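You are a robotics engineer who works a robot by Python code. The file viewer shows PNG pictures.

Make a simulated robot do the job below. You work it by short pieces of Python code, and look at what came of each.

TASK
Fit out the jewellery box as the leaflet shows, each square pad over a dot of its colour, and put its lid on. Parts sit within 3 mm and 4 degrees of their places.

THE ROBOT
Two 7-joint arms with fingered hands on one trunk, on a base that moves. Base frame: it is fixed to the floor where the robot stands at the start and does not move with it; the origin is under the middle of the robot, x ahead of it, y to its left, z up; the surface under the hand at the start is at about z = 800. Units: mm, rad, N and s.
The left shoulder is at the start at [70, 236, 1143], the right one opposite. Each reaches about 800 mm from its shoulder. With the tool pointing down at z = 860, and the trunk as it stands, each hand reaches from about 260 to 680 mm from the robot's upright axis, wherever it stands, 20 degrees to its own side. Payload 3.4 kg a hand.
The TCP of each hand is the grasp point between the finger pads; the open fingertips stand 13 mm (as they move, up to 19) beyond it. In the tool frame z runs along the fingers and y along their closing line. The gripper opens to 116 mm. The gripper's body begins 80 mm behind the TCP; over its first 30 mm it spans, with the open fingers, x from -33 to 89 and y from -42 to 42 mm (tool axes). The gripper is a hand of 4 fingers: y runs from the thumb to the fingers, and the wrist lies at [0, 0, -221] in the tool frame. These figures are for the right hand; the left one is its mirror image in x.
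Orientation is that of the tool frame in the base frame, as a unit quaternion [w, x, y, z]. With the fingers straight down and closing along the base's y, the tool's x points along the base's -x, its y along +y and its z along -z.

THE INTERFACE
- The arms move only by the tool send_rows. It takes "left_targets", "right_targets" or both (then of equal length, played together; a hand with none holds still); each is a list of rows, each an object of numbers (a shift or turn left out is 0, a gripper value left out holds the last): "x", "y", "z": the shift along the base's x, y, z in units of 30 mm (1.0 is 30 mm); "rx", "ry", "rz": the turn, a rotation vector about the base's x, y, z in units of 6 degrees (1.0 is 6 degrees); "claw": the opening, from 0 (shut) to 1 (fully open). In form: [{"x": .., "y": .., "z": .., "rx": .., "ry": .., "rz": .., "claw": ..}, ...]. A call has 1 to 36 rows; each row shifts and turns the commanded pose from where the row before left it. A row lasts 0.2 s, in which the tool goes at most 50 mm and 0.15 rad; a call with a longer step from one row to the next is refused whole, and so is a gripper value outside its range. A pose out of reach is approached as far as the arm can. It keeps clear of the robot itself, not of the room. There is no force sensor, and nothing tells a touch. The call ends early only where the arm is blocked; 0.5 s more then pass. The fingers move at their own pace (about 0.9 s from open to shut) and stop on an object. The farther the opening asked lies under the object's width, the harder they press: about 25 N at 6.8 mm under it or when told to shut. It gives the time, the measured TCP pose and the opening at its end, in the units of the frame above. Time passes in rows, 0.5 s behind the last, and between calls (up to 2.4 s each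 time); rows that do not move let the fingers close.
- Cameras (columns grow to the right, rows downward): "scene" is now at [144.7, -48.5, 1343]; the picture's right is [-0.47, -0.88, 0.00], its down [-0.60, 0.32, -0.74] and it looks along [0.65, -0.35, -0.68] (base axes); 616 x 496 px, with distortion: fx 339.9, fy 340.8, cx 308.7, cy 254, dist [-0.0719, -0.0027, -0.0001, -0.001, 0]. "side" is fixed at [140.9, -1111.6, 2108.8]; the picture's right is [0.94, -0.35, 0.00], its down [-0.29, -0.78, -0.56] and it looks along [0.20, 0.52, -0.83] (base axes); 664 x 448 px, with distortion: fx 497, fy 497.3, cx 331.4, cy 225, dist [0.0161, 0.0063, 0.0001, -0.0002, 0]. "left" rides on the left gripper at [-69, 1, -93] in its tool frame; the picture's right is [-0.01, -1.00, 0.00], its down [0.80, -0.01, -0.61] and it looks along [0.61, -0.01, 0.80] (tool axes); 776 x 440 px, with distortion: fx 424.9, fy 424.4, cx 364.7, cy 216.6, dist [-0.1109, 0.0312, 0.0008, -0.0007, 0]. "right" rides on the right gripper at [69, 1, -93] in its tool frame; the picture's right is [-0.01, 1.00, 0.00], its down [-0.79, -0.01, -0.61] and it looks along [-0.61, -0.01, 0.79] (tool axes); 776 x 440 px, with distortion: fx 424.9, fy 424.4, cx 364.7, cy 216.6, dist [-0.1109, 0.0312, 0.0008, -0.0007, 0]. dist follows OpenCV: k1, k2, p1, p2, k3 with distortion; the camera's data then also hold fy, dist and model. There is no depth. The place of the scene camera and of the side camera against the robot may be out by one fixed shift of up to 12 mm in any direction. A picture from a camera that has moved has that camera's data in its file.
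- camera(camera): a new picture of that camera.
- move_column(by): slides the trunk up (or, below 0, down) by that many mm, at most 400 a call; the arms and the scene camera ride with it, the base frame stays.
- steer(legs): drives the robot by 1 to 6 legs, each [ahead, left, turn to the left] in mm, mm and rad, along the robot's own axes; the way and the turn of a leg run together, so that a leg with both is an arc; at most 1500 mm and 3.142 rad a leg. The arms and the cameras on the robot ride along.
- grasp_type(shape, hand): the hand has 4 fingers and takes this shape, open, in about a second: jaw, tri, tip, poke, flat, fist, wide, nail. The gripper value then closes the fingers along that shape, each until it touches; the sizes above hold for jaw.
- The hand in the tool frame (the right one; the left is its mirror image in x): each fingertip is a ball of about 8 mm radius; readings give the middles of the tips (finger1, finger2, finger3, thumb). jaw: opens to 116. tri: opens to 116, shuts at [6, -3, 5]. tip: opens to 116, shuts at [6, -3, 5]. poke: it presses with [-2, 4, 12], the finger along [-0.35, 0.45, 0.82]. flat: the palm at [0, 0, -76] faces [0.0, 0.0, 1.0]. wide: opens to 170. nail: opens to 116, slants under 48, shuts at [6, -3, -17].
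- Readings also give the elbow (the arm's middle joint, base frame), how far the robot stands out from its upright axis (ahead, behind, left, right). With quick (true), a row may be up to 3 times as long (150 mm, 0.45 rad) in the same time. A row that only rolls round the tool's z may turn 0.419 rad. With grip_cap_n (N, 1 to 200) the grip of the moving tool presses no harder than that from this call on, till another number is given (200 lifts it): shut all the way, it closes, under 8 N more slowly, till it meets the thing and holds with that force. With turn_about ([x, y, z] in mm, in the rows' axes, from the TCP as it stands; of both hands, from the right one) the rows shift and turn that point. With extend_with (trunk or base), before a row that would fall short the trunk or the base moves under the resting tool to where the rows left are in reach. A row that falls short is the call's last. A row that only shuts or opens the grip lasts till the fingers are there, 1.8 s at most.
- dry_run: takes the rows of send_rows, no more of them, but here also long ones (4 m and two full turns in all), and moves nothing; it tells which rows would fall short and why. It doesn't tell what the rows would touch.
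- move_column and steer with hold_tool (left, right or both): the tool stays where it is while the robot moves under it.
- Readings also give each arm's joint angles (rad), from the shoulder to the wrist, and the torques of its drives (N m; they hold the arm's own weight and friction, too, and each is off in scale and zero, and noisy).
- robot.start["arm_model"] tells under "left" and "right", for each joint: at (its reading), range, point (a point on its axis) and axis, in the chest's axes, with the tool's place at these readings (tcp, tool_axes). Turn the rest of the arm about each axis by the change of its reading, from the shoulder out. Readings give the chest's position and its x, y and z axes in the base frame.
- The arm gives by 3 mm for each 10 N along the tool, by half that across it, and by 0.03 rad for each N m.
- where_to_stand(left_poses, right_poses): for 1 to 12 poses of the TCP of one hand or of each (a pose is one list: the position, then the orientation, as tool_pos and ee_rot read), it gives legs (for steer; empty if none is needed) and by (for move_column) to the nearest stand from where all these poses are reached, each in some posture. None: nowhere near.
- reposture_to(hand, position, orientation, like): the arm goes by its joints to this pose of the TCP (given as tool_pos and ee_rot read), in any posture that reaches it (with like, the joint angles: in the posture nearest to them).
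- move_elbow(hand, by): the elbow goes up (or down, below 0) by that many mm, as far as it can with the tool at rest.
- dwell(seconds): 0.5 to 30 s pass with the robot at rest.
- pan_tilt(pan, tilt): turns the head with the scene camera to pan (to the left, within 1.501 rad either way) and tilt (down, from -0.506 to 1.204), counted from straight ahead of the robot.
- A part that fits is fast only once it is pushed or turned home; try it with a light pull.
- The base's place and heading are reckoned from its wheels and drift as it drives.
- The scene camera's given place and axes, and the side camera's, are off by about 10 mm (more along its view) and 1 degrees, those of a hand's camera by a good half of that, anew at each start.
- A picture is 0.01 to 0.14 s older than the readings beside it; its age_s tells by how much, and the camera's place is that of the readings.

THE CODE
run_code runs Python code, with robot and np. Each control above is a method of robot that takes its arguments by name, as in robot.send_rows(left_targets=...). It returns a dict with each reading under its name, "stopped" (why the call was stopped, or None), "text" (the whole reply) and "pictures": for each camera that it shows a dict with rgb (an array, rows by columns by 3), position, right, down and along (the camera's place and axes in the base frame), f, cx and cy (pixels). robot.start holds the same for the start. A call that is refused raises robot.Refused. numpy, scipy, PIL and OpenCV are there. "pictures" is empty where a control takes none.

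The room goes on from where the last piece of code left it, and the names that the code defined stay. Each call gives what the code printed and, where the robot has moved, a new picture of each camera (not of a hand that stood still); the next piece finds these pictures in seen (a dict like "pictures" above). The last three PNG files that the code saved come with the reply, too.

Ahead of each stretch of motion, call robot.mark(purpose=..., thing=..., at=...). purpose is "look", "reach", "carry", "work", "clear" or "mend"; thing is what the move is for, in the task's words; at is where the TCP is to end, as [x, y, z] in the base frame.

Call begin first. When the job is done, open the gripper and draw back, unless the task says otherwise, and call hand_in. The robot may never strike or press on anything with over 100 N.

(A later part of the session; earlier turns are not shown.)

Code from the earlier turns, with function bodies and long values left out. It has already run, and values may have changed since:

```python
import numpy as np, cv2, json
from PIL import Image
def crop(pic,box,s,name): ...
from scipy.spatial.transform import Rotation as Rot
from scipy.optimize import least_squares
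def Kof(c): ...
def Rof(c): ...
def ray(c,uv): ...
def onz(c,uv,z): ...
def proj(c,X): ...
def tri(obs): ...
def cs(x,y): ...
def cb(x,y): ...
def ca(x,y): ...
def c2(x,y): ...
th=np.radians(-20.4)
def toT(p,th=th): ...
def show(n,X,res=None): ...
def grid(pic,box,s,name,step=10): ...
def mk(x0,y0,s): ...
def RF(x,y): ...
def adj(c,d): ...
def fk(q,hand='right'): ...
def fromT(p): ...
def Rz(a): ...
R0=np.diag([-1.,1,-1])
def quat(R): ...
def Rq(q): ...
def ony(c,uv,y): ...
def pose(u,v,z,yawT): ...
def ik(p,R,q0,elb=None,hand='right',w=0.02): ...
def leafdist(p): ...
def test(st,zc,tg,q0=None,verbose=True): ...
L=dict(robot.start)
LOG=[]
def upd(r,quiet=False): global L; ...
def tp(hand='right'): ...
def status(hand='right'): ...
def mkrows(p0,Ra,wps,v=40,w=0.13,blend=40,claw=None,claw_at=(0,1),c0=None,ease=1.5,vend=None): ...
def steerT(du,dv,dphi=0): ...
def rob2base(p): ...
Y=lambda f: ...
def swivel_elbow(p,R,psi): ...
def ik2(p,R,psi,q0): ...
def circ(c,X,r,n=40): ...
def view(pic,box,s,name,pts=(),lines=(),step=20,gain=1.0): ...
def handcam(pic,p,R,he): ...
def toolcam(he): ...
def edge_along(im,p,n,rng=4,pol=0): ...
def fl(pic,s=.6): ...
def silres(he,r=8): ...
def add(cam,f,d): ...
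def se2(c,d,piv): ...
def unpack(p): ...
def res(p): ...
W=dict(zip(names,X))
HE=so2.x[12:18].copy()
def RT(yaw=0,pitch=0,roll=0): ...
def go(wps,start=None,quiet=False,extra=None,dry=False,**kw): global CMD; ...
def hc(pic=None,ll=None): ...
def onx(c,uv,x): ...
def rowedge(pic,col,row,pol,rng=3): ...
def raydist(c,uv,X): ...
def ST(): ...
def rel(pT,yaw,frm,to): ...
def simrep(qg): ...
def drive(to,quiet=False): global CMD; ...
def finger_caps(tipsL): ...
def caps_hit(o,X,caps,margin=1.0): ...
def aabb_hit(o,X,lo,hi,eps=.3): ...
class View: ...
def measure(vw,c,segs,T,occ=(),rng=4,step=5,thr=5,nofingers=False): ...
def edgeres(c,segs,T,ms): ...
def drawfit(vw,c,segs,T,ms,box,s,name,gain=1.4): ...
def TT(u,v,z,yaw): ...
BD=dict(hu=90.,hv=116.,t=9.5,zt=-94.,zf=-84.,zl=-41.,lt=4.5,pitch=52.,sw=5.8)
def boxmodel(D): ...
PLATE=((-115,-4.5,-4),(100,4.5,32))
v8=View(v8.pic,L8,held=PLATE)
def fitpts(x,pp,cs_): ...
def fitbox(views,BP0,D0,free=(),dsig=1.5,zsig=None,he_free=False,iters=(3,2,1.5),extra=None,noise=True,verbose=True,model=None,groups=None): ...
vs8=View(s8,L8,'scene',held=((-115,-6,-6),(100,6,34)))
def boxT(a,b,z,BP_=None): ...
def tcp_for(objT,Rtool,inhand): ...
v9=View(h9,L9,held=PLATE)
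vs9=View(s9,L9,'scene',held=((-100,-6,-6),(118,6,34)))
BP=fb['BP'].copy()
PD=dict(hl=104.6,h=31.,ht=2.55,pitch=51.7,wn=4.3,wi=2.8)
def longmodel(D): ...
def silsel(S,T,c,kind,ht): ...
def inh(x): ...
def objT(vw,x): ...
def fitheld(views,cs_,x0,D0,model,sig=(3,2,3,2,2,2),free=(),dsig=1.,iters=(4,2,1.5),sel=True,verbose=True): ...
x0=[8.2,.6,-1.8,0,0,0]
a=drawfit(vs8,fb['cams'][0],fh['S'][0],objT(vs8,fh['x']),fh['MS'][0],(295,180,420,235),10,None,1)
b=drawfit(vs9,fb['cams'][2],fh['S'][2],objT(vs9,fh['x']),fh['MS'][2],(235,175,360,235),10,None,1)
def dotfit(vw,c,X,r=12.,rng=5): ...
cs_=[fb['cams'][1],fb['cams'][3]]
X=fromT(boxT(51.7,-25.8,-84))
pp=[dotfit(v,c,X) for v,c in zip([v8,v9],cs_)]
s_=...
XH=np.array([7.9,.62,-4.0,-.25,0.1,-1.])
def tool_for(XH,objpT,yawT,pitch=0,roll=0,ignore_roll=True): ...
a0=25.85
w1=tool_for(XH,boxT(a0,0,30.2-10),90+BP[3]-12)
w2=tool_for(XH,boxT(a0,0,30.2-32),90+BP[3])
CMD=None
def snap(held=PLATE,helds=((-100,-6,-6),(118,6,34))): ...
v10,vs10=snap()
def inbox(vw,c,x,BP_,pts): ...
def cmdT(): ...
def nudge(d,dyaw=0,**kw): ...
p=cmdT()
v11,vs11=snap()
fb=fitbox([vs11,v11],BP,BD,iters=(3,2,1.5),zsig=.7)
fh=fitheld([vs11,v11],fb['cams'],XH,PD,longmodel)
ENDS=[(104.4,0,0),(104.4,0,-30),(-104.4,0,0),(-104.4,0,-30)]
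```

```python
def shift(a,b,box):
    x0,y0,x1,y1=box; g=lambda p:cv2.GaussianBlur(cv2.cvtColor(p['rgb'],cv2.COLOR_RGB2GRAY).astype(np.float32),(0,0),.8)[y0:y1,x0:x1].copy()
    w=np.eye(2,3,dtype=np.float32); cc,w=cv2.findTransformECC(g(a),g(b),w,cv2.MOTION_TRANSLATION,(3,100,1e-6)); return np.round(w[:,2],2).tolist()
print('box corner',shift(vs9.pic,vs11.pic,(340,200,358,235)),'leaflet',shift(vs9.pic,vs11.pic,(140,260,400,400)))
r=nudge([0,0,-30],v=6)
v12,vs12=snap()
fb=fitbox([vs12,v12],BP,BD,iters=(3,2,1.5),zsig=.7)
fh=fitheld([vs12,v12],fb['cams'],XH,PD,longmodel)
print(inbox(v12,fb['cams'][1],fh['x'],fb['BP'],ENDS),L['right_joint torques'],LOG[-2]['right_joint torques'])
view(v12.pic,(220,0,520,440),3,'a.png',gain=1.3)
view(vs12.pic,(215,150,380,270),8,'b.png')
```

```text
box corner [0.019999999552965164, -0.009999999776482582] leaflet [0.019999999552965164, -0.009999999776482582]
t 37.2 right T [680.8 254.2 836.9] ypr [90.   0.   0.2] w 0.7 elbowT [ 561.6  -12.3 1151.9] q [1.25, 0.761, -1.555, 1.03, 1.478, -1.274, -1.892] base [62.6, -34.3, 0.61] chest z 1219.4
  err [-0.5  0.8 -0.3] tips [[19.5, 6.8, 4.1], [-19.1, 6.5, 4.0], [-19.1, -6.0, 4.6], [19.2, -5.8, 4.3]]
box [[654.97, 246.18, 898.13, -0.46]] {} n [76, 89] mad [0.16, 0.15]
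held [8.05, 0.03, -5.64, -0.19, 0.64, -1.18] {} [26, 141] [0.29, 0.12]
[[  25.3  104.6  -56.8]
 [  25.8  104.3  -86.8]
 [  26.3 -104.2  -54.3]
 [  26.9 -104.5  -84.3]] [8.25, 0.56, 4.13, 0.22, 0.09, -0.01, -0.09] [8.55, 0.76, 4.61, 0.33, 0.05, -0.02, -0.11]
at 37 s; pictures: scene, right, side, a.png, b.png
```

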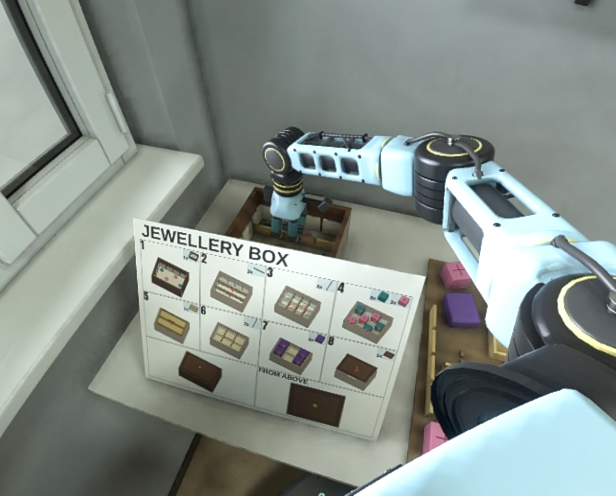

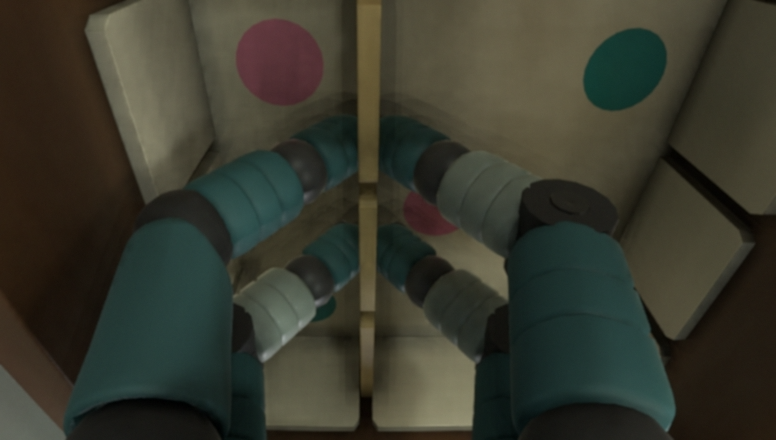

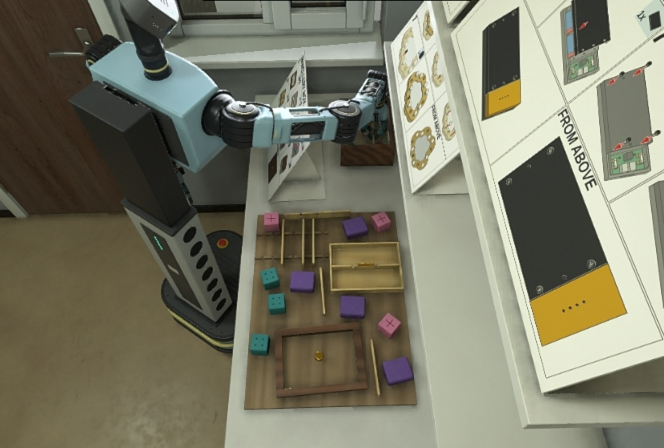

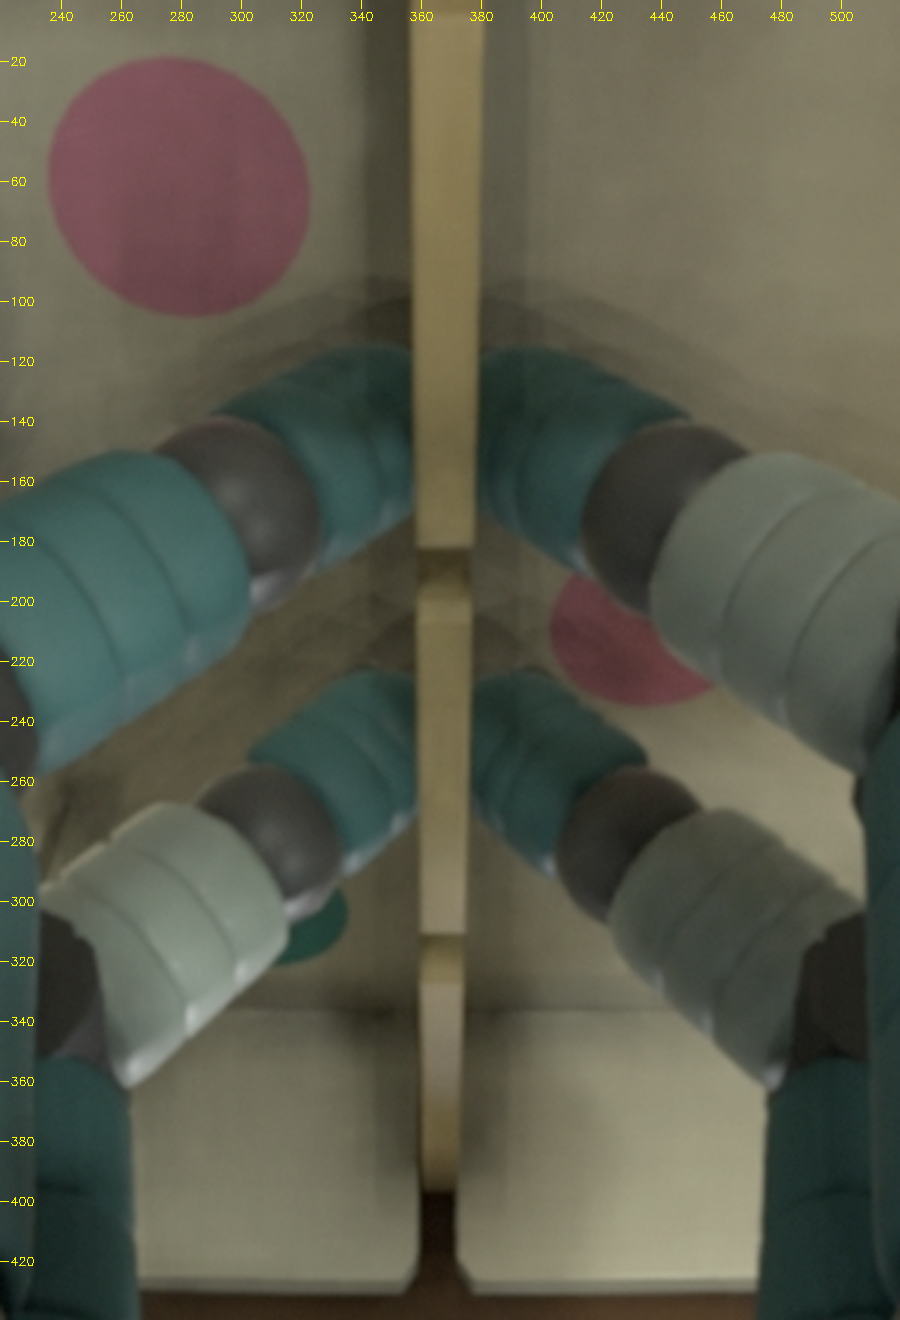

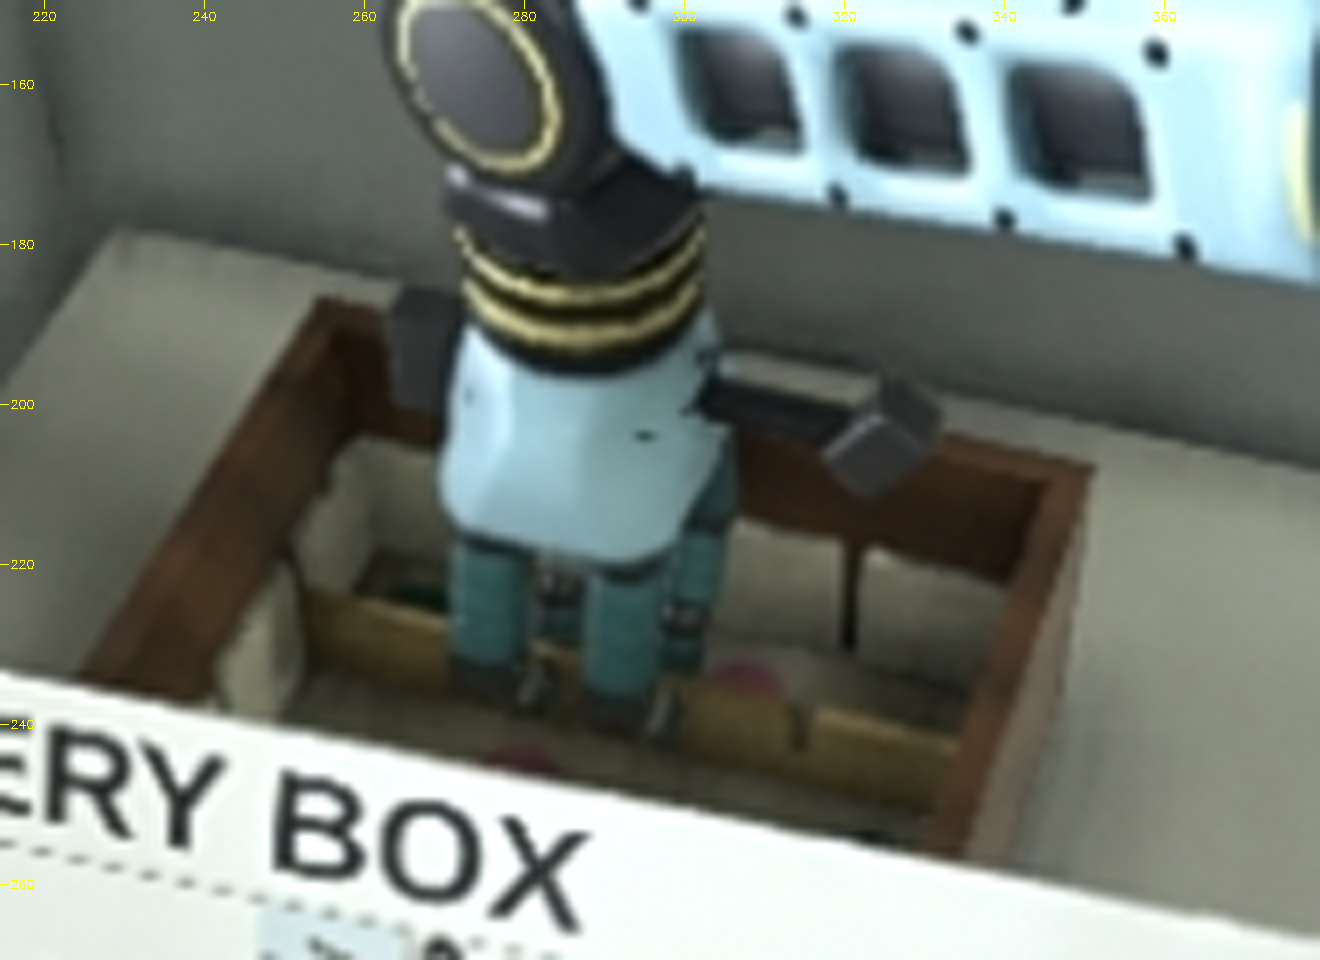

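```python
def jac(q):
    p,R,_=fk(q); Jm=np.zeros((6,7))
    for i in range(7):
        d=np.zeros(7);d[i]=1e-5;p2,R2,_=fk(np.array(q)+d); Jm[:3,i]=(p2-p)/1e-5/1000; Jm[3:,i]=Rot.from_matrix(R2@R.T).as_rotvec()/1e-5
    return Jm
def force(l1,l0):
    """change of the force on the tool (T axes), from the change of the torques"""
    Jm=jac(l1['right_joint angles']); dt=np.array(l1['right_joint torques'])-np.array(l0['right_joint torques'])
    w=-np.linalg.lstsq(Jm.T,dt,rcond=None)[0]; Rb=Rz(l1['robot x, y, heading'][2]-th); return (Rb@w[:3]).round(1),(Rb@w[3:]).round(2).tolist()
robot.mark(purpose="work",thing="first long divider, pressed home",at=[float(x) for x in fromT(cmdT()+[0,0,-2.5])])
l0=dict(L); r=nudge([0,0,-2.5],v=3); print(force(L,l0),L['right_joint torques'])
v13,vs13=snap()
fb=fitbox([vs13,v13],BP,BD,iters=(3,2,1.5),zsig=.7)
fh=fitheld([vs13,v13],fb['cams'],XH,PD,longmodel)
print(inbox(v13,fb['cams'][1],fh['x'],fb['BP'],ENDS))
print('floor dot shift',shift(v12.pic,v13.pic,(575,20,680,120)),'plate end',shift(v12.pic,v13.pic,(360,300,376,335)),shift(v12.pic,v13.pic,(360,170,378,215)))
```

```text
t 37.8 right T [680.8 254.2 836.8] ypr [90.   0.1  0.1] w 0.7 elbowT [ 560.5  -13.6 1149.9] q [1.248, 0.759, -1.555, 1.026, 1.477, -1.274, -1.894] base [62.6, -34.3, 0.61] chest z 1219.4
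  err [-0.5  0.8  2.1] tips [[19.5, 6.8, 4.1], [-19.1, 6.5, 4.0], [-19.1, -6.0, 4.6], [19.2, -5.8, 4.3]]
(array([1.7, 3.7, 1.7]), [-0.93, 0.31, -0.07]) [6.82, 1.21, 3.45, 0.26, 0.15, 0.08, -0.16]
box [[654.95, 246.18, 898.1, -0.46]] {} n [74, 99] mad [0.15, 0.16]
held [8.02, 0.02, -5.71, -0.18, 0.62, -1.18] {} [25, 140] [0.34, 0.13]
[[  25.2  104.7  -56.9]
 [  25.9  104.3  -86.8]
 [  26.4 -104.1  -54.3]
 [  27.  -104.5  -84.3]]
floor dot shift [0.41999998688697815, 0.23999999463558197] plate end [-0.10000000149011612, 0.36000001430511475] [0.18000000715255737, 0.23000000417232513]
at 38 s; pictures: scene, side
```

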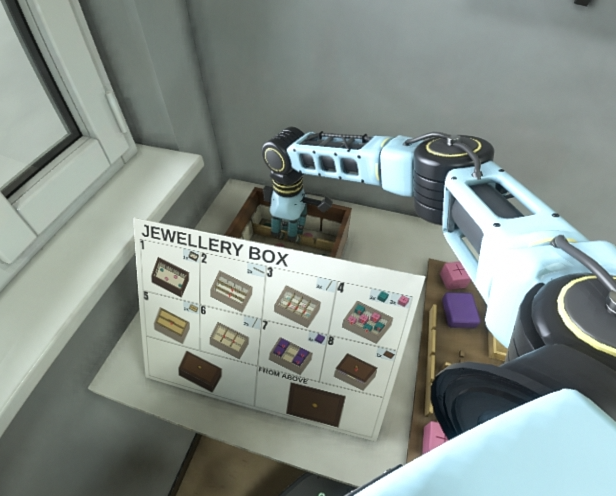

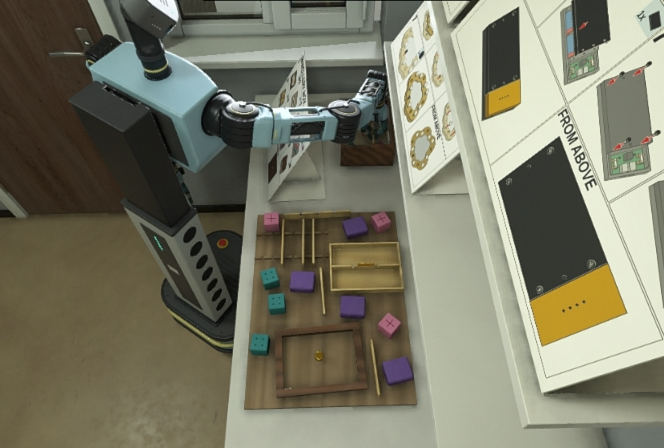

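```python
BD['zf']=-85.5; BP=np.array([655.0,246.4,898.4,-.5])
OFF=np.array([2.5,5.3,0.])  # odometry minus world (T), with turn in degrees about the robot
def w2o(p):
    s=ST(); p=np.array(p,float); c=np.array([s[0],s[1],0]); return Rz(np.radians(OFF[2]))@(p+[OFF[0],OFF[1],0]-c)+c
def dbox(p,lo,hi): return np.linalg.norm(np.maximum(np.maximum(np.array(lo)-p,p-np.array(hi)),0))
def leafd(p):
    a=np.array([320,805.]);b=np.array([470,1068.]);x=np.array([p[0],p[2]])
    t=np.clip((x-a)@(b-a)/((b-a)@(b-a)),0,1);d=np.linalg.norm(x-a-t*(b-a))
    return min(np.hypot(d,max(-12-p[1],p[1]-398,0)),dbox(p,(330,30,800),(470,360,900)))
def spheres(pT,RTl,elb=None,sh=None,held=None,half=50):
    """RTl: tool axes in T"""
    S=[(pT+RTl@np.array(x,float),r) for x,r in [((0,0,-221),58),((0,0,-165),45),((0,0,-105),48),((72,0,-100),24),((-45,0,-140),25)]]
    S+=[(pT+RTl@np.array([sx*19,sy*y,z],float),11) for sx in(1,-1) for sy in(1,-1) for y,z in((half-10,-38),(half-38 if half<60 else half-20,3))]
    if held: S+=[(pT+RTl@np.array(x,float),3) for x in held]
    if elb is not None:
        w=pT+RTl@[0,0,-221.]; S+=[(w+(elb-w)*t,45) for t in np.linspace(.2,.8,4)]+[(elb,66)]+[(sh+(elb-sh)*t,52) for t in np.linspace(.1,.8,6)]
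    return S
def clearance(S,box=True):
    o=np.array([OFF[0],OFF[1],0])
    d=dict(leaf=min(leafd(p-o)-r for p,r in S),wall=min(850-(p-o)[0]-r for p,r in S),shelf=min(dbox(p-o,(645,-1500,1290),(900,25,1400))-r for p,r in S))
    if box: d['box']=min(dbox(p-o,(562,125,800),(743,357,899))-r for p,r in S)
    return d
def sweep(pT,Rt,frm,to,psi=-5,held=None,half=50,n=12):
    """rigid arm through a drive; pT,Rt given at stand frm"""
    RTl=Rz(-th)@Rt; zc=L['chest position'][2]; Rb=Rz(np.radians(frm[2])); c=np.array([frm[0],frm[1],zc])
    pr=Rb.T@(np.array(pT,float)-c); Rr=Rb.T@RTl; e=swivel_elbow(pr,Rr,np.radians(psi)); out=[]
    a=np.radians(to[2]-frm[2]); D=np.array(to[:2])-frm[:2]
    Vf=lambda a:np.array([[np.sin(a),-(1-np.cos(a))],[1-np.cos(a),np.sin(a)]])/a if abs(a)>1e-6 else np.eye(2)
    w=np.linalg.solve(Vf(a),D)
    for t in np.linspace(0,1,n):
        cc=c+np.r_[Vf(a*t)@w*t,0]; R2=Rz(a*t)@Rb; ph=np.radians(frm[2])+a*t
        d=clearance(spheres(R2@pr+cc,R2@Rr,R2@e+cc,R2@[67,-236,0]+cc,held,half))
        d['lowshelf']=383+OFF[0]-(cc[0]+120*np.cos(ph)+85*abs(np.sin(ph))+135); d['sill']=457+OFF[1]-(cc[1]+100*np.sin(ph)+381*np.cos(ph)+63); out.append(d)
    return {k:round(min(d[k] for d in out)) for k in out[0]}
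def polar(pT,st):
    q=Rz(np.radians(-st[2]))@(np.array(pT,float)-[st[0],st[1],0])-[67,-236,0]; return round(float(np.hypot(q[0],q[1]))),round(float(np.degrees(np.arctan2(q[1],q[0]))))
X0S=ST()
for PS in ([0,-50,22],[-30,-50,25],[20,-50,15]):
    PS=np.array(PS,float)
    for pe in ([660,200,950],[640,170,950]):
        p2,y2=rel(pe,60,X0S,PS); print(PS,pe,'->',p2,y2,polar(pe,X0S),'LA',polar(w2o([483,-88,0]),PS),sweep(pe,RT(60),X0S,PS))
```

```text
[  0. -50.  22.] [660, 200, 950] -> [ 607.9 -198.3  950. ] 26.649574497019785 (460, -16) LA (372, 4) {'leaf': 101, 'wall': 125, 'shelf': 61, 'box': 37, 'lowshelf': 42, 'sill': 59}
[  0. -50.  22.] [640, 170, 950] -> [ 574.7 -212.4  950. ] 26.649574497019785 (425, -18) LA (372, 4) {'leaf': 100, 'wall': 150, 'shelf': 61, 'box': 37, 'lowshelf': 42, 'sill': 59}
[-30. -50.  25.] [660, 200, 950] -> [ 584.9 -166.3  950. ] 29.649574497019785 (460, -16) LA (387, -2) {'leaf': 101, 'wall': 133, 'shelf': 61, 'box': 37, 'lowshelf': 42, 'sill': 62}
[-30. -50.  25.] [640, 170, 950] -> [ 552.5 -182.1  950. ] 29.649574497019785 (425, -18) LA (387, -2) {'leaf': 87, 'wall': 155, 'shelf': 62, 'box': 37, 'lowshelf': 42, 'sill': 62}
[ 20. -50.  15.] [660, 200, 950] -> [ 605.3 -271.3  950. ] 19.649574497019785 (460, -16) LA (383, 13) {'leaf': 101, 'wall': 115, 'shelf': 61, 'box': 37, 'lowshelf': 42, 'sill': 54}
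[ 20. -50.  15.] [640, 170, 950] -> [ 570.7 -281.2  950. ] 19.649574497019785 (425, -18) LA (383, 13) {'leaf': 109, 'wall': 141, 'shelf': 61, 'box': 37, 'lowshelf': 42, 'sill': 54}
at 38 s; pictures: none, as the robot has not moved
```

```python
robot.mark(purpose="clear",thing="first long divider",at=[float(x) for x in fromT([660,200,950])])
p=cmdT()
rows=[{'z':2.5/30,'claw':11/116},{'claw':11/116},{'x':0.}]
r=upd(robot.send_rows(right_targets=rows),True); CMD=(fromT(p+[0,0,2.5]),CMD[1]); print(L['right_grip_width'])
r=go([(p+[0,0,25],None,15),(p+[0,0,95],None,30),([660,200,950],RT(62))],blend=20)
v14,vs14=snap(None,None)
view(v14.pic,(0,0,776,440),1.8,'a.png',gain=1.3)
robot.mark(purpose="reach",thing="second long divider",at=[float(x) for x in fromT(w2o([483,-88,836]))])
r=drive([-30,-50,25])
```

```text
11.7
t 41.4 right T [658.6 200.2 950.1] ypr [62.3  0.1 -0.1] w 11.8 elbowT [ 582.5  -94.4 1195.4] q [1.401, 1.089, -1.491, 1.525, 1.494, -1.499, -1.253] base [62.6, -34.3, 0.61] chest z 1219.7
  err [-1.4  0.2  0.1] tips [[18.5, 14.1, 5.9], [-18.9, 13.0, 5.0], [-19.0, -13.5, 4.0], [18.9, -13.0, 4.0]]
t 43.6 right T [ 582.6 -165.4  950.7] ypr [32.1  0.1 -0.1] w 11.8 elbowT [ 369.  -378.1 1195.9] q [1.4, 1.093, -1.489, 1.529, 1.494, -1.497, -1.251] base [-49.7, -40.1, 0.086] chest z 1220.7
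stand [-32.6 -54.9  25.3]
at 44 s; pictures: scene, right, left, side, a.png
```

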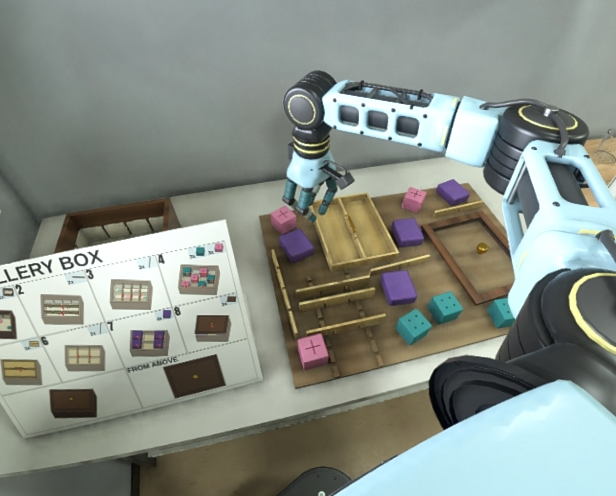

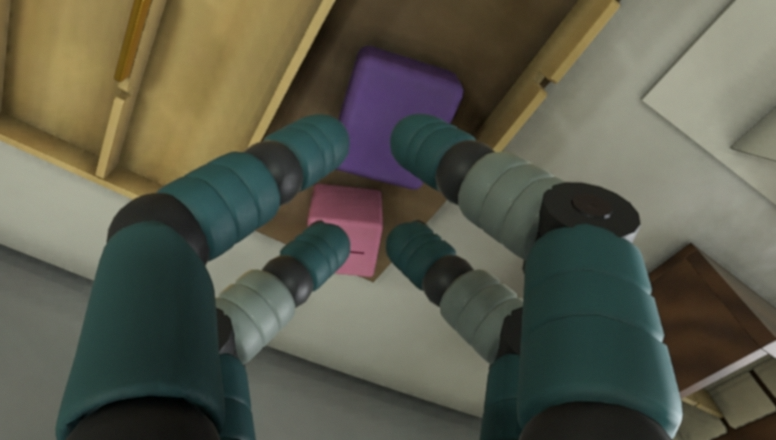

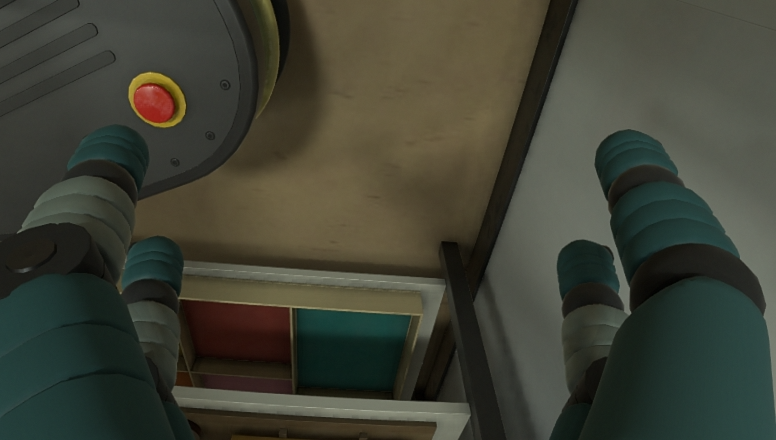

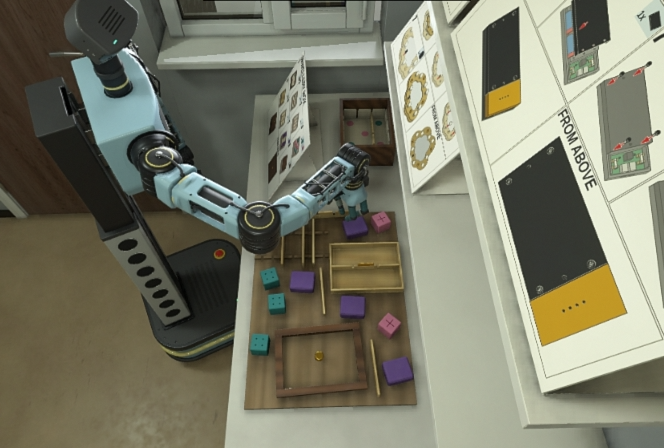

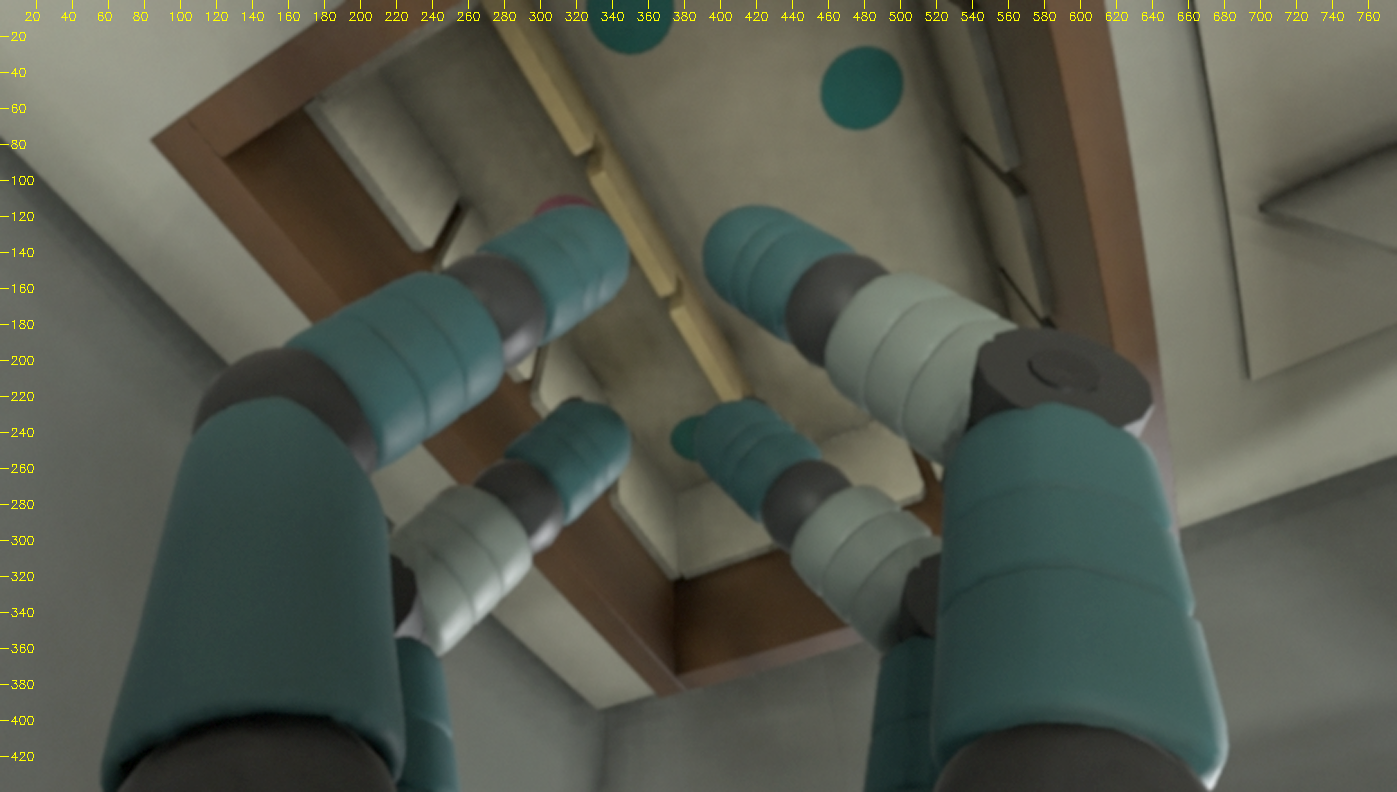

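```python
fa=fitbox([v8,v9,v10,v11,v12,v14],BP,BD,free=('hu','hv','t','zt','zl','sw','pitch','lt'),he_free=True,iters=(3,2,1.5))
print('he',np.round(fa['he']*[1,1,1,57.3,57.3,57.3],2).tolist(),'old',np.round(HE*[1,1,1,57.3,57.3,57.3],2).tolist(),toolcam(fa['he'])['position']); print(np.round(fa['nz']*[1,1,1,57.3,57.3,57.3],2).tolist())
WT={n:toT(W[n]) for n in W}
def armhid(vw,X,c):
    ll=vw.ll; cp=np.array(ll['chest position']); Rc=np.array(ll['chest axes']).T; _,_,pts=fk(ll['right_joint angles']); pts=pts@Rc.T+cp
    return caps_hit(c['position'],X,[(pts[1],pts[3],72),(pts[3],pts[5],60),(pts[0],pts[1],95),(pts[3],pts[3],80)])
_hid=View.hidden
def hidden2(s,X,c):
    h=_hid(s,X,c) if s.kind=='hand' else None
    if s.kind=='hand': return h
    Xt=(X-s.p)@s.R; o=(c['position']-s.p)@s.R
    h=caps_hit(o,Xt,s.caps+[(np.array([0,0,-100.]),np.array([0,0,-220.]),55),(np.array([30,0,-100.]),np.array([80,0,-100.]),22)])|armhid(s,X,c)
    if s.held is not None: h|=aabb_hit(o,Xt,s.held[0],s.held[1],0)
    oT=toT(c['position']);XT=toT(X); t=(469+OFF[0]-oT[0])/(XT[:,0]-oT[0]); q=oT+(XT-oT)*t[:,None]
    return h|((q[:,2]<1074)&(q[:,1]>-22+OFF[1])&(t<.97))
View.hidden=hidden2
BOARD=[(WT['bNL'],WT['bFL'],None),(WT['bFL'],WT['bFR'],None),(WT['bFR'],WT['bNR'],None),(WT['bNR'],WT['bNL'],None),(WT['leafTR'],WT['leafBR'],None)]
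def register(save=None):
    global OFF
    vs=View(robot.camera(camera='scene')['pictures']['scene'],L,'scene'); c=vs.cam(); s=ST(); cc=np.array([s[0],s[1],0])
    def T_(x):
        Rr=Rz(np.radians(x[2])); return Rz(th)@Rr,fromT(Rr@(np.array([x[0],x[1],x[3]])-cc)+cc)
    x=np.r_[OFF,0]
    for rng in (8,4,2,1.5):
        ms=measure(vs,c,BOARD,T_(x),rng=rng,step=3,thr=8)
        x=least_squares(lambda x:np.r_[edgeres(c,BOARD,T_(x),ms),x[3]/.3],x,loss='cauchy',f_scale=.3 if rng<5 else 1.5).x
    rr=edgeres(c,BOARD,T_(x),ms); print('OFF',x.round(2).tolist(),len(ms),'mad',np.median(np.abs(rr)).round(2)); OFF=x[:3].copy()
    if save: drawfit(vs,c,BOARD,T_(x),ms,(0,100,616,496),2,save,1)
    return vs
vs15=register('a.png')
print(w2o(WT['LAn2']),w2o(WT['LAfar']),w2o(WT['leafTR']))
```

```text
box [[654.55, 247.43, 897.72, -0.44]] {'hu': np.float64(90.41), 'hv': np.float64(116.47), 't': np.float64(10.67), 'zt': np.float64(-96.11), 'zl': np.float64(-42.1), 'sw': np.float64(5.52), 'pitch': np.float64(52.16), 'lt': np.float64(3.94)} n [242, 268, 273, 249, 131, 307] mad [0.18, 0.2, 0.17, 0.12, 0.08, 0.23]
he [-1.56, 0.87, -6.15, 0.08, -0.01, -0.47] old [-1.48, 0.95, -6.42, 0.17, -0.07, -0.45] [ 71.9  -0.2 -98.8]
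[[0.26, -0.49, -0.55, 0.07, 0.03, 0.01], [0.63, -0.47, 0.28, 0.02, 0.07, 0.02], [-0.01, -0.57, 0.6, 0.01, 0.0, -0.06], [-0.18, 0.84, -0.08, -0.06, 0.03, 0.01], [0.11, 0.44, -0.42, -0.04, -0.02, 0.03], [-0.66, 0.43, 0.3, -0.02, -0.09, -0.0]]
OFF [-2.83, -4.02, 0.52, 5.14] 183 mad 0.17
[480.6 -87.  837.6] [584.8 -81.5 837.4] [ 465.6  -11.4 1066.3]
at 44 s; pictures: a.png
```

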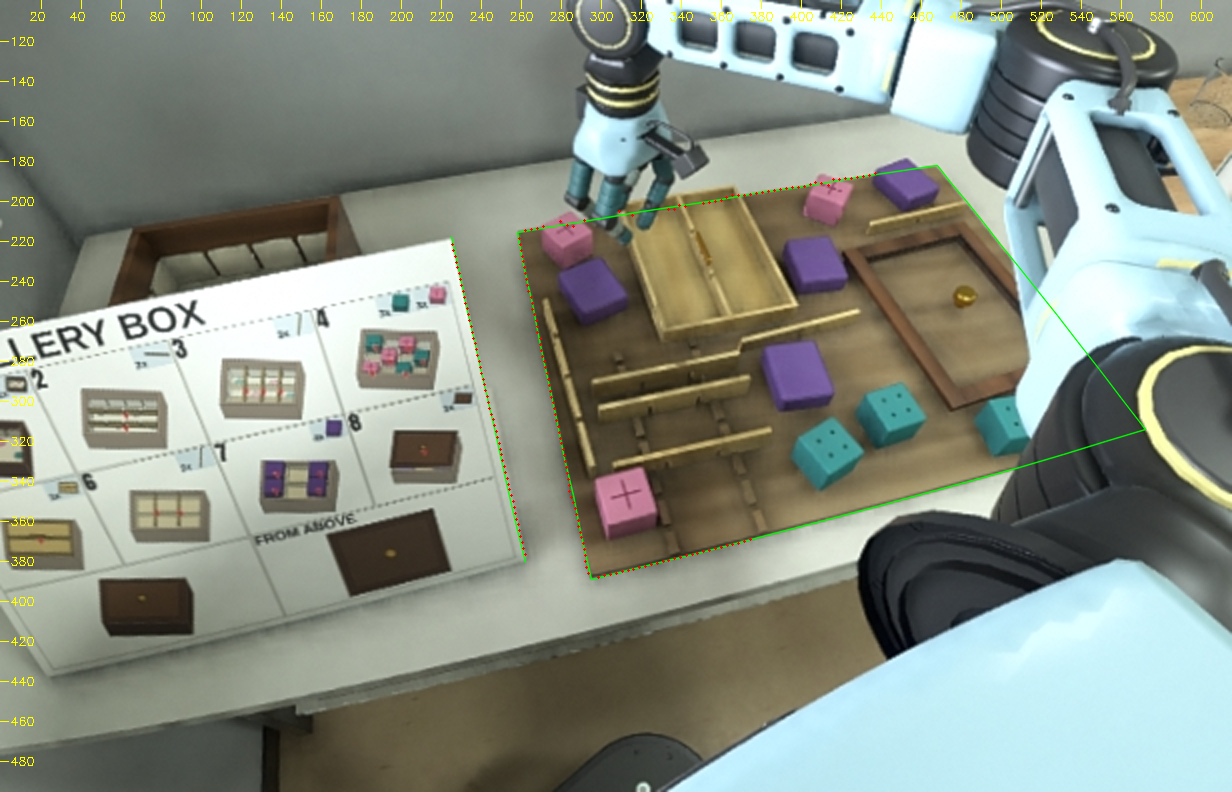

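```python
HE=fa['he'].copy(); BD.update({k:float(fa['D'][k]) for k in('hu','hv','t','zt','zl','sw','pitch','lt')}); BP=fa['BP'].copy(); PD.update(hl=104.8,pitch=52.1,h=30.4)
pre=w2o([475,-88,866]); pre[2]=866
print(clearance(spheres(pre-[0,0,30],Rz(np.radians(3))@R0)))
r=go([(pre+[15,-12,25],RT(8)),(pre,RT(3.0),15)],v=30,blend=15)
def fitobj(views,x0,model,D,sig=(4,4,1.,3),iters=(8,4,2,1.5),sel=True,verbose=True,free=(),dsig=1.):
    """object standing level: x=(u,v,z,yaw) in T odometry coordinates"""
    x=np.r_[x0,[D[k] for k in free]].astype(float); xi=x.copy(); cs_=[v.cam() for v in views]
    def segs(x,v,c):
        D2=dict(D); D2.update(zip(free,x[4:])); S,occ=model(D2)
        return (silsel(S,TT(*x[:4]),c,v.kind,0) if sel else S),([] if sel else occ)
    for rng in iters:
        MS=[measure(v,c,segs(x,v,c)[0],TT(*x[:4]),segs(x,v,c)[1],rng=rng,step=4) for v,c in zip(views,cs_)]
        def f(x):
            r=[edgeres(c,segs(x,v,c)[0],TT(*x[:4]),m)/(.5 if rng<5 else 1.5) for v,c,m in zip(views,cs_,MS)]
            r=[np.sign(q)*np.sqrt(2*(np.sqrt(1+q*q)-1)) for q in r]
            return np.concatenate(r+[2*(x[:4]-xi[:4])/np.array(sig),2*(x[4:]-xi[4:])/dsig])
        x=least_squares(f,x,x_scale='jac').x
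    S=segs(x,views[-1],cs_[-1])[0]
    if verbose: print('obj',x.round(2).tolist(),[len(m) for m in MS],[round(float(np.median(np.abs(edgeres(c,segs(x,v,c)[0],TT(*x[:4]),m)))),2) for v,c,m in zip(views,cs_,MS) if m])
    return dict(x=x[:4],free=dict(zip(free,x[4:])),S=S,MS=MS,cam=cs_[-1])
def longtop(D):
    S,occ=longmodel(D); return [(a,b,((0,-np.sign(a[1]),0) if (a[1]==b[1] and a[2]==0 and b[2]==0) else p)) for a,b,p in S],occ
v16,vs16=snap(None,None)
fo=fitobj([v16],list(w2o(WT['LAn2']))+[3.0],longtop,PD,iters=(12,6,3,1.5))
drawfit(v16,fo['cam'],fo['S'],TT(*fo['x']),fo['MS'][0],(200,0,540,440),3,'a.png',1)
```

```text
{'leaf': np.float64(14.108336043645068), 'wall': np.float64(304.7446529377248), 'shelf': np.float64(230.23829443879015), 'box': np.float64(170.42778083565517)}
t 45.7 right T [472.5 -87.4 864.9] ypr [2.9 0.  0. ] w 11.8 elbowT [ 369.5 -365.1 1163.9] q [1.204, 1.016, -1.546, 1.857, 1.299, -1.351, -0.309] base [-49.7, -40.1, 0.086] chest z 1220.7
  err [ 0.   0.  -1.1] tips [[18.5, 14.1, 5.9], [-18.9, 13.0, 5.0], [-19.0, -13.5, 4.0], [18.9, -13.0, 4.0]]
obj [482.86, -87.37, 839.26, 2.83] [136] [0.22]
at 46 s; pictures: scene, right, side, a.png
```

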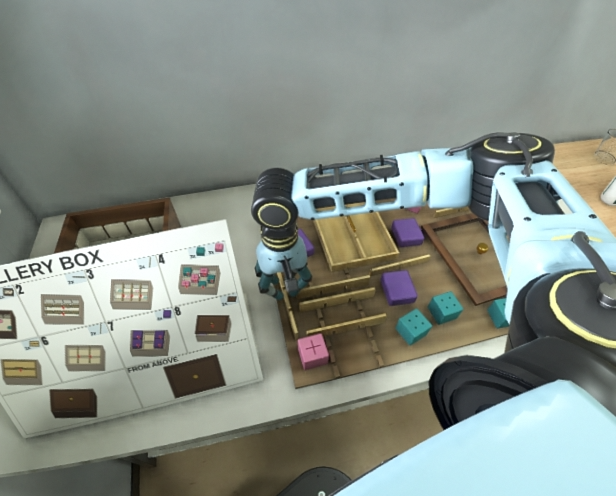

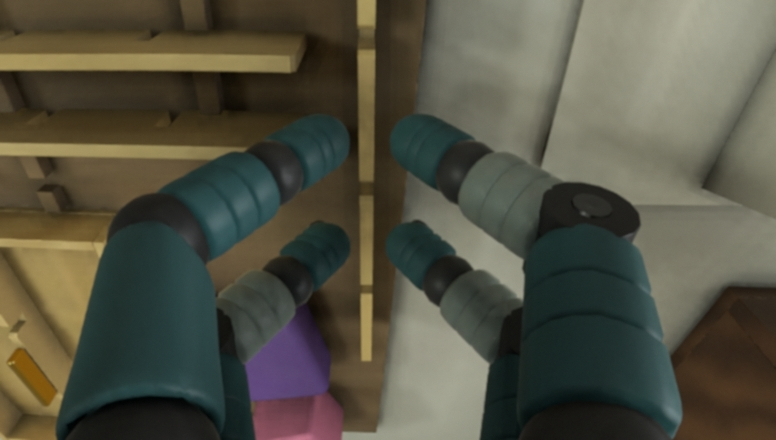

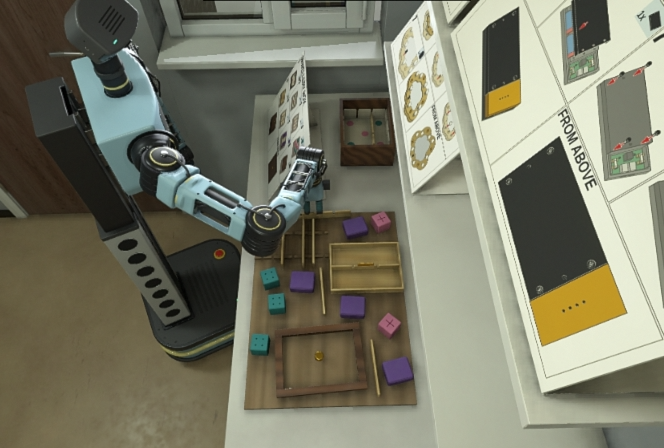

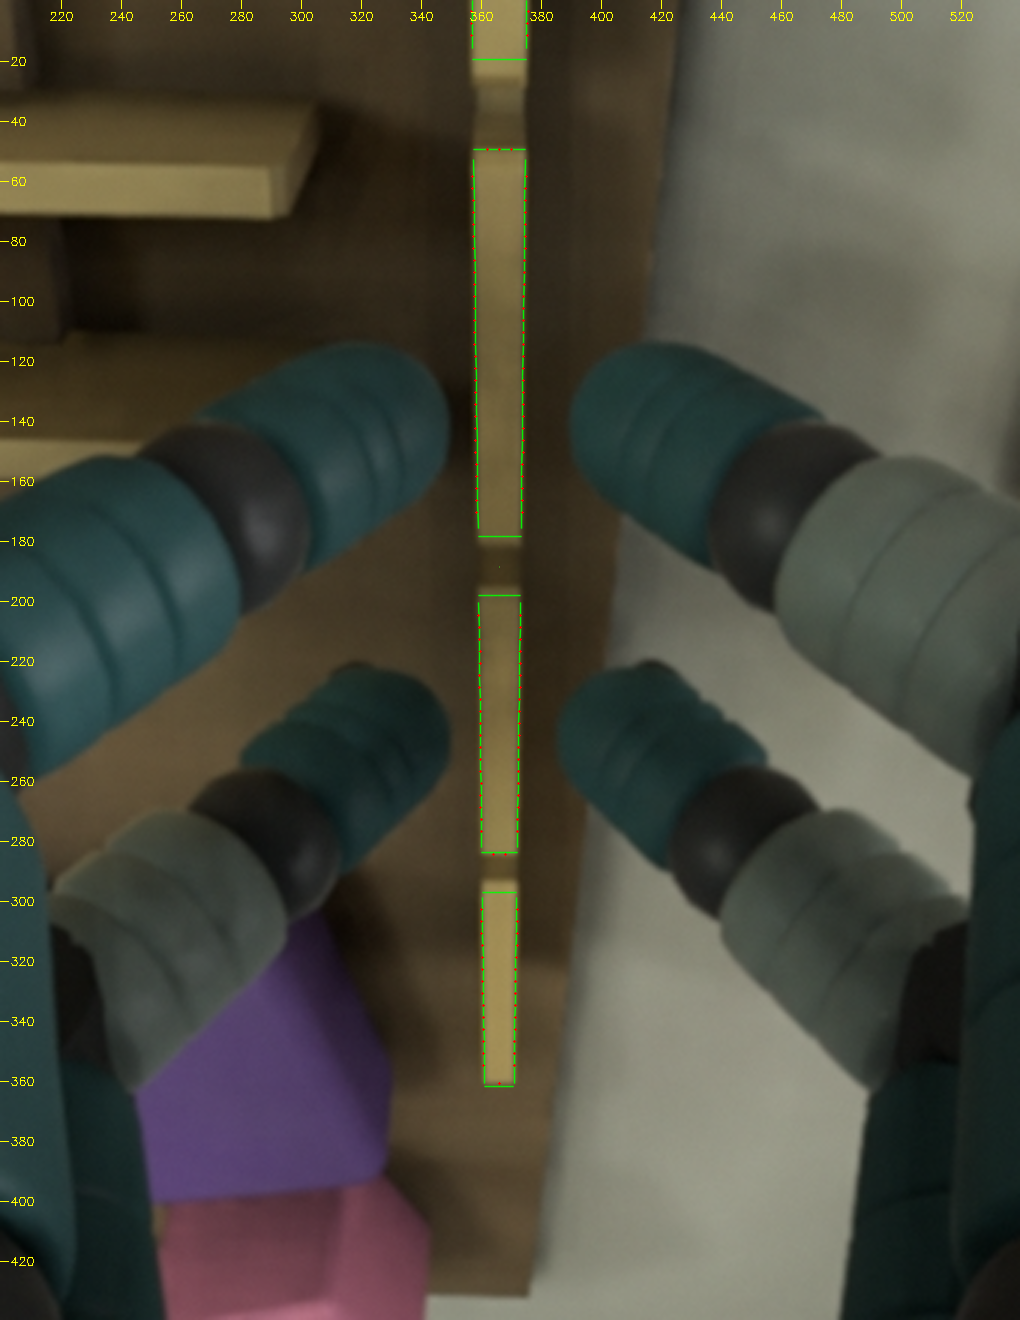

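```python
def along(yaw,a,b=0,z=0): return Rz(np.radians(yaw))@[a,b,z]
x=fo['x']; g=np.array([x[0],x[1],835.5])+along(x[3],-8.5,-.3)
r=go([(g,RT(x[3]))],v=10,extra=[{'x':0.},{'claw':0.}])
v17,_=snap(None,None)
XH=np.array([-8.5,.3,-3.5,0,0,0]); fh=fitheld([v17],[v17.cam()],XH,PD,longmodel,sig=(1.5,2,1,2,.3,2))
view(v17.pic,(200,0,540,440),2,'a.png')
XW=np.array([72,-13,55.])
def stand_o(sw): return np.array([sw[0]+OFF[0],sw[1]+OFF[1],sw[2]+OFF[2]])
BOXW=np.array([652.5,242,897.8,-.7])
def carry_pose(pw,yaw,sw=XW):
    """world pose wanted at world stand sw -> the same pose relative to the robot, here"""
    return rel(pw,yaw,sw,ST())
pc,yc=carry_pose([625,234,948],78); print(pc,yc)
HL=[(x_,0,z_) for x_ in(-115,-60,60,100) for z_ in(0,27)]
print(sweep(pc,RT(yc),ST(),stand_o(XW),held=HL))
```

```text
t 48.2 right T [474.  -87.7 834.5] ypr [2.9 0.  0. ] w 3.5 elbowT [ 370.9 -358.6 1152.8] q [1.173, 0.983, -1.595, 1.792, 1.267, -1.278, -0.321] base [-49.7, -40.1, 0.086] chest z 1221.2
  err [-0.4  0.4 -1. ] tips [[18.6, 6.2, 4.4], [-19.0, 7.4, 4.1], [-18.3, -8.2, 3.8], [18.7, -8.1, 3.5]]
held [-8.13, -0.34, -5.3, -0.59, 0.17, 0.07] {} [131] [0.21]
[ 570.2 -114.1  948. ] 48.32743703812508
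{'leaf': 84, 'wall': 164, 'shelf': 63, 'box': 19, 'lowshelf': 38, 'sill': 58}
at 48 s; pictures: scene, right, side, a.png
```

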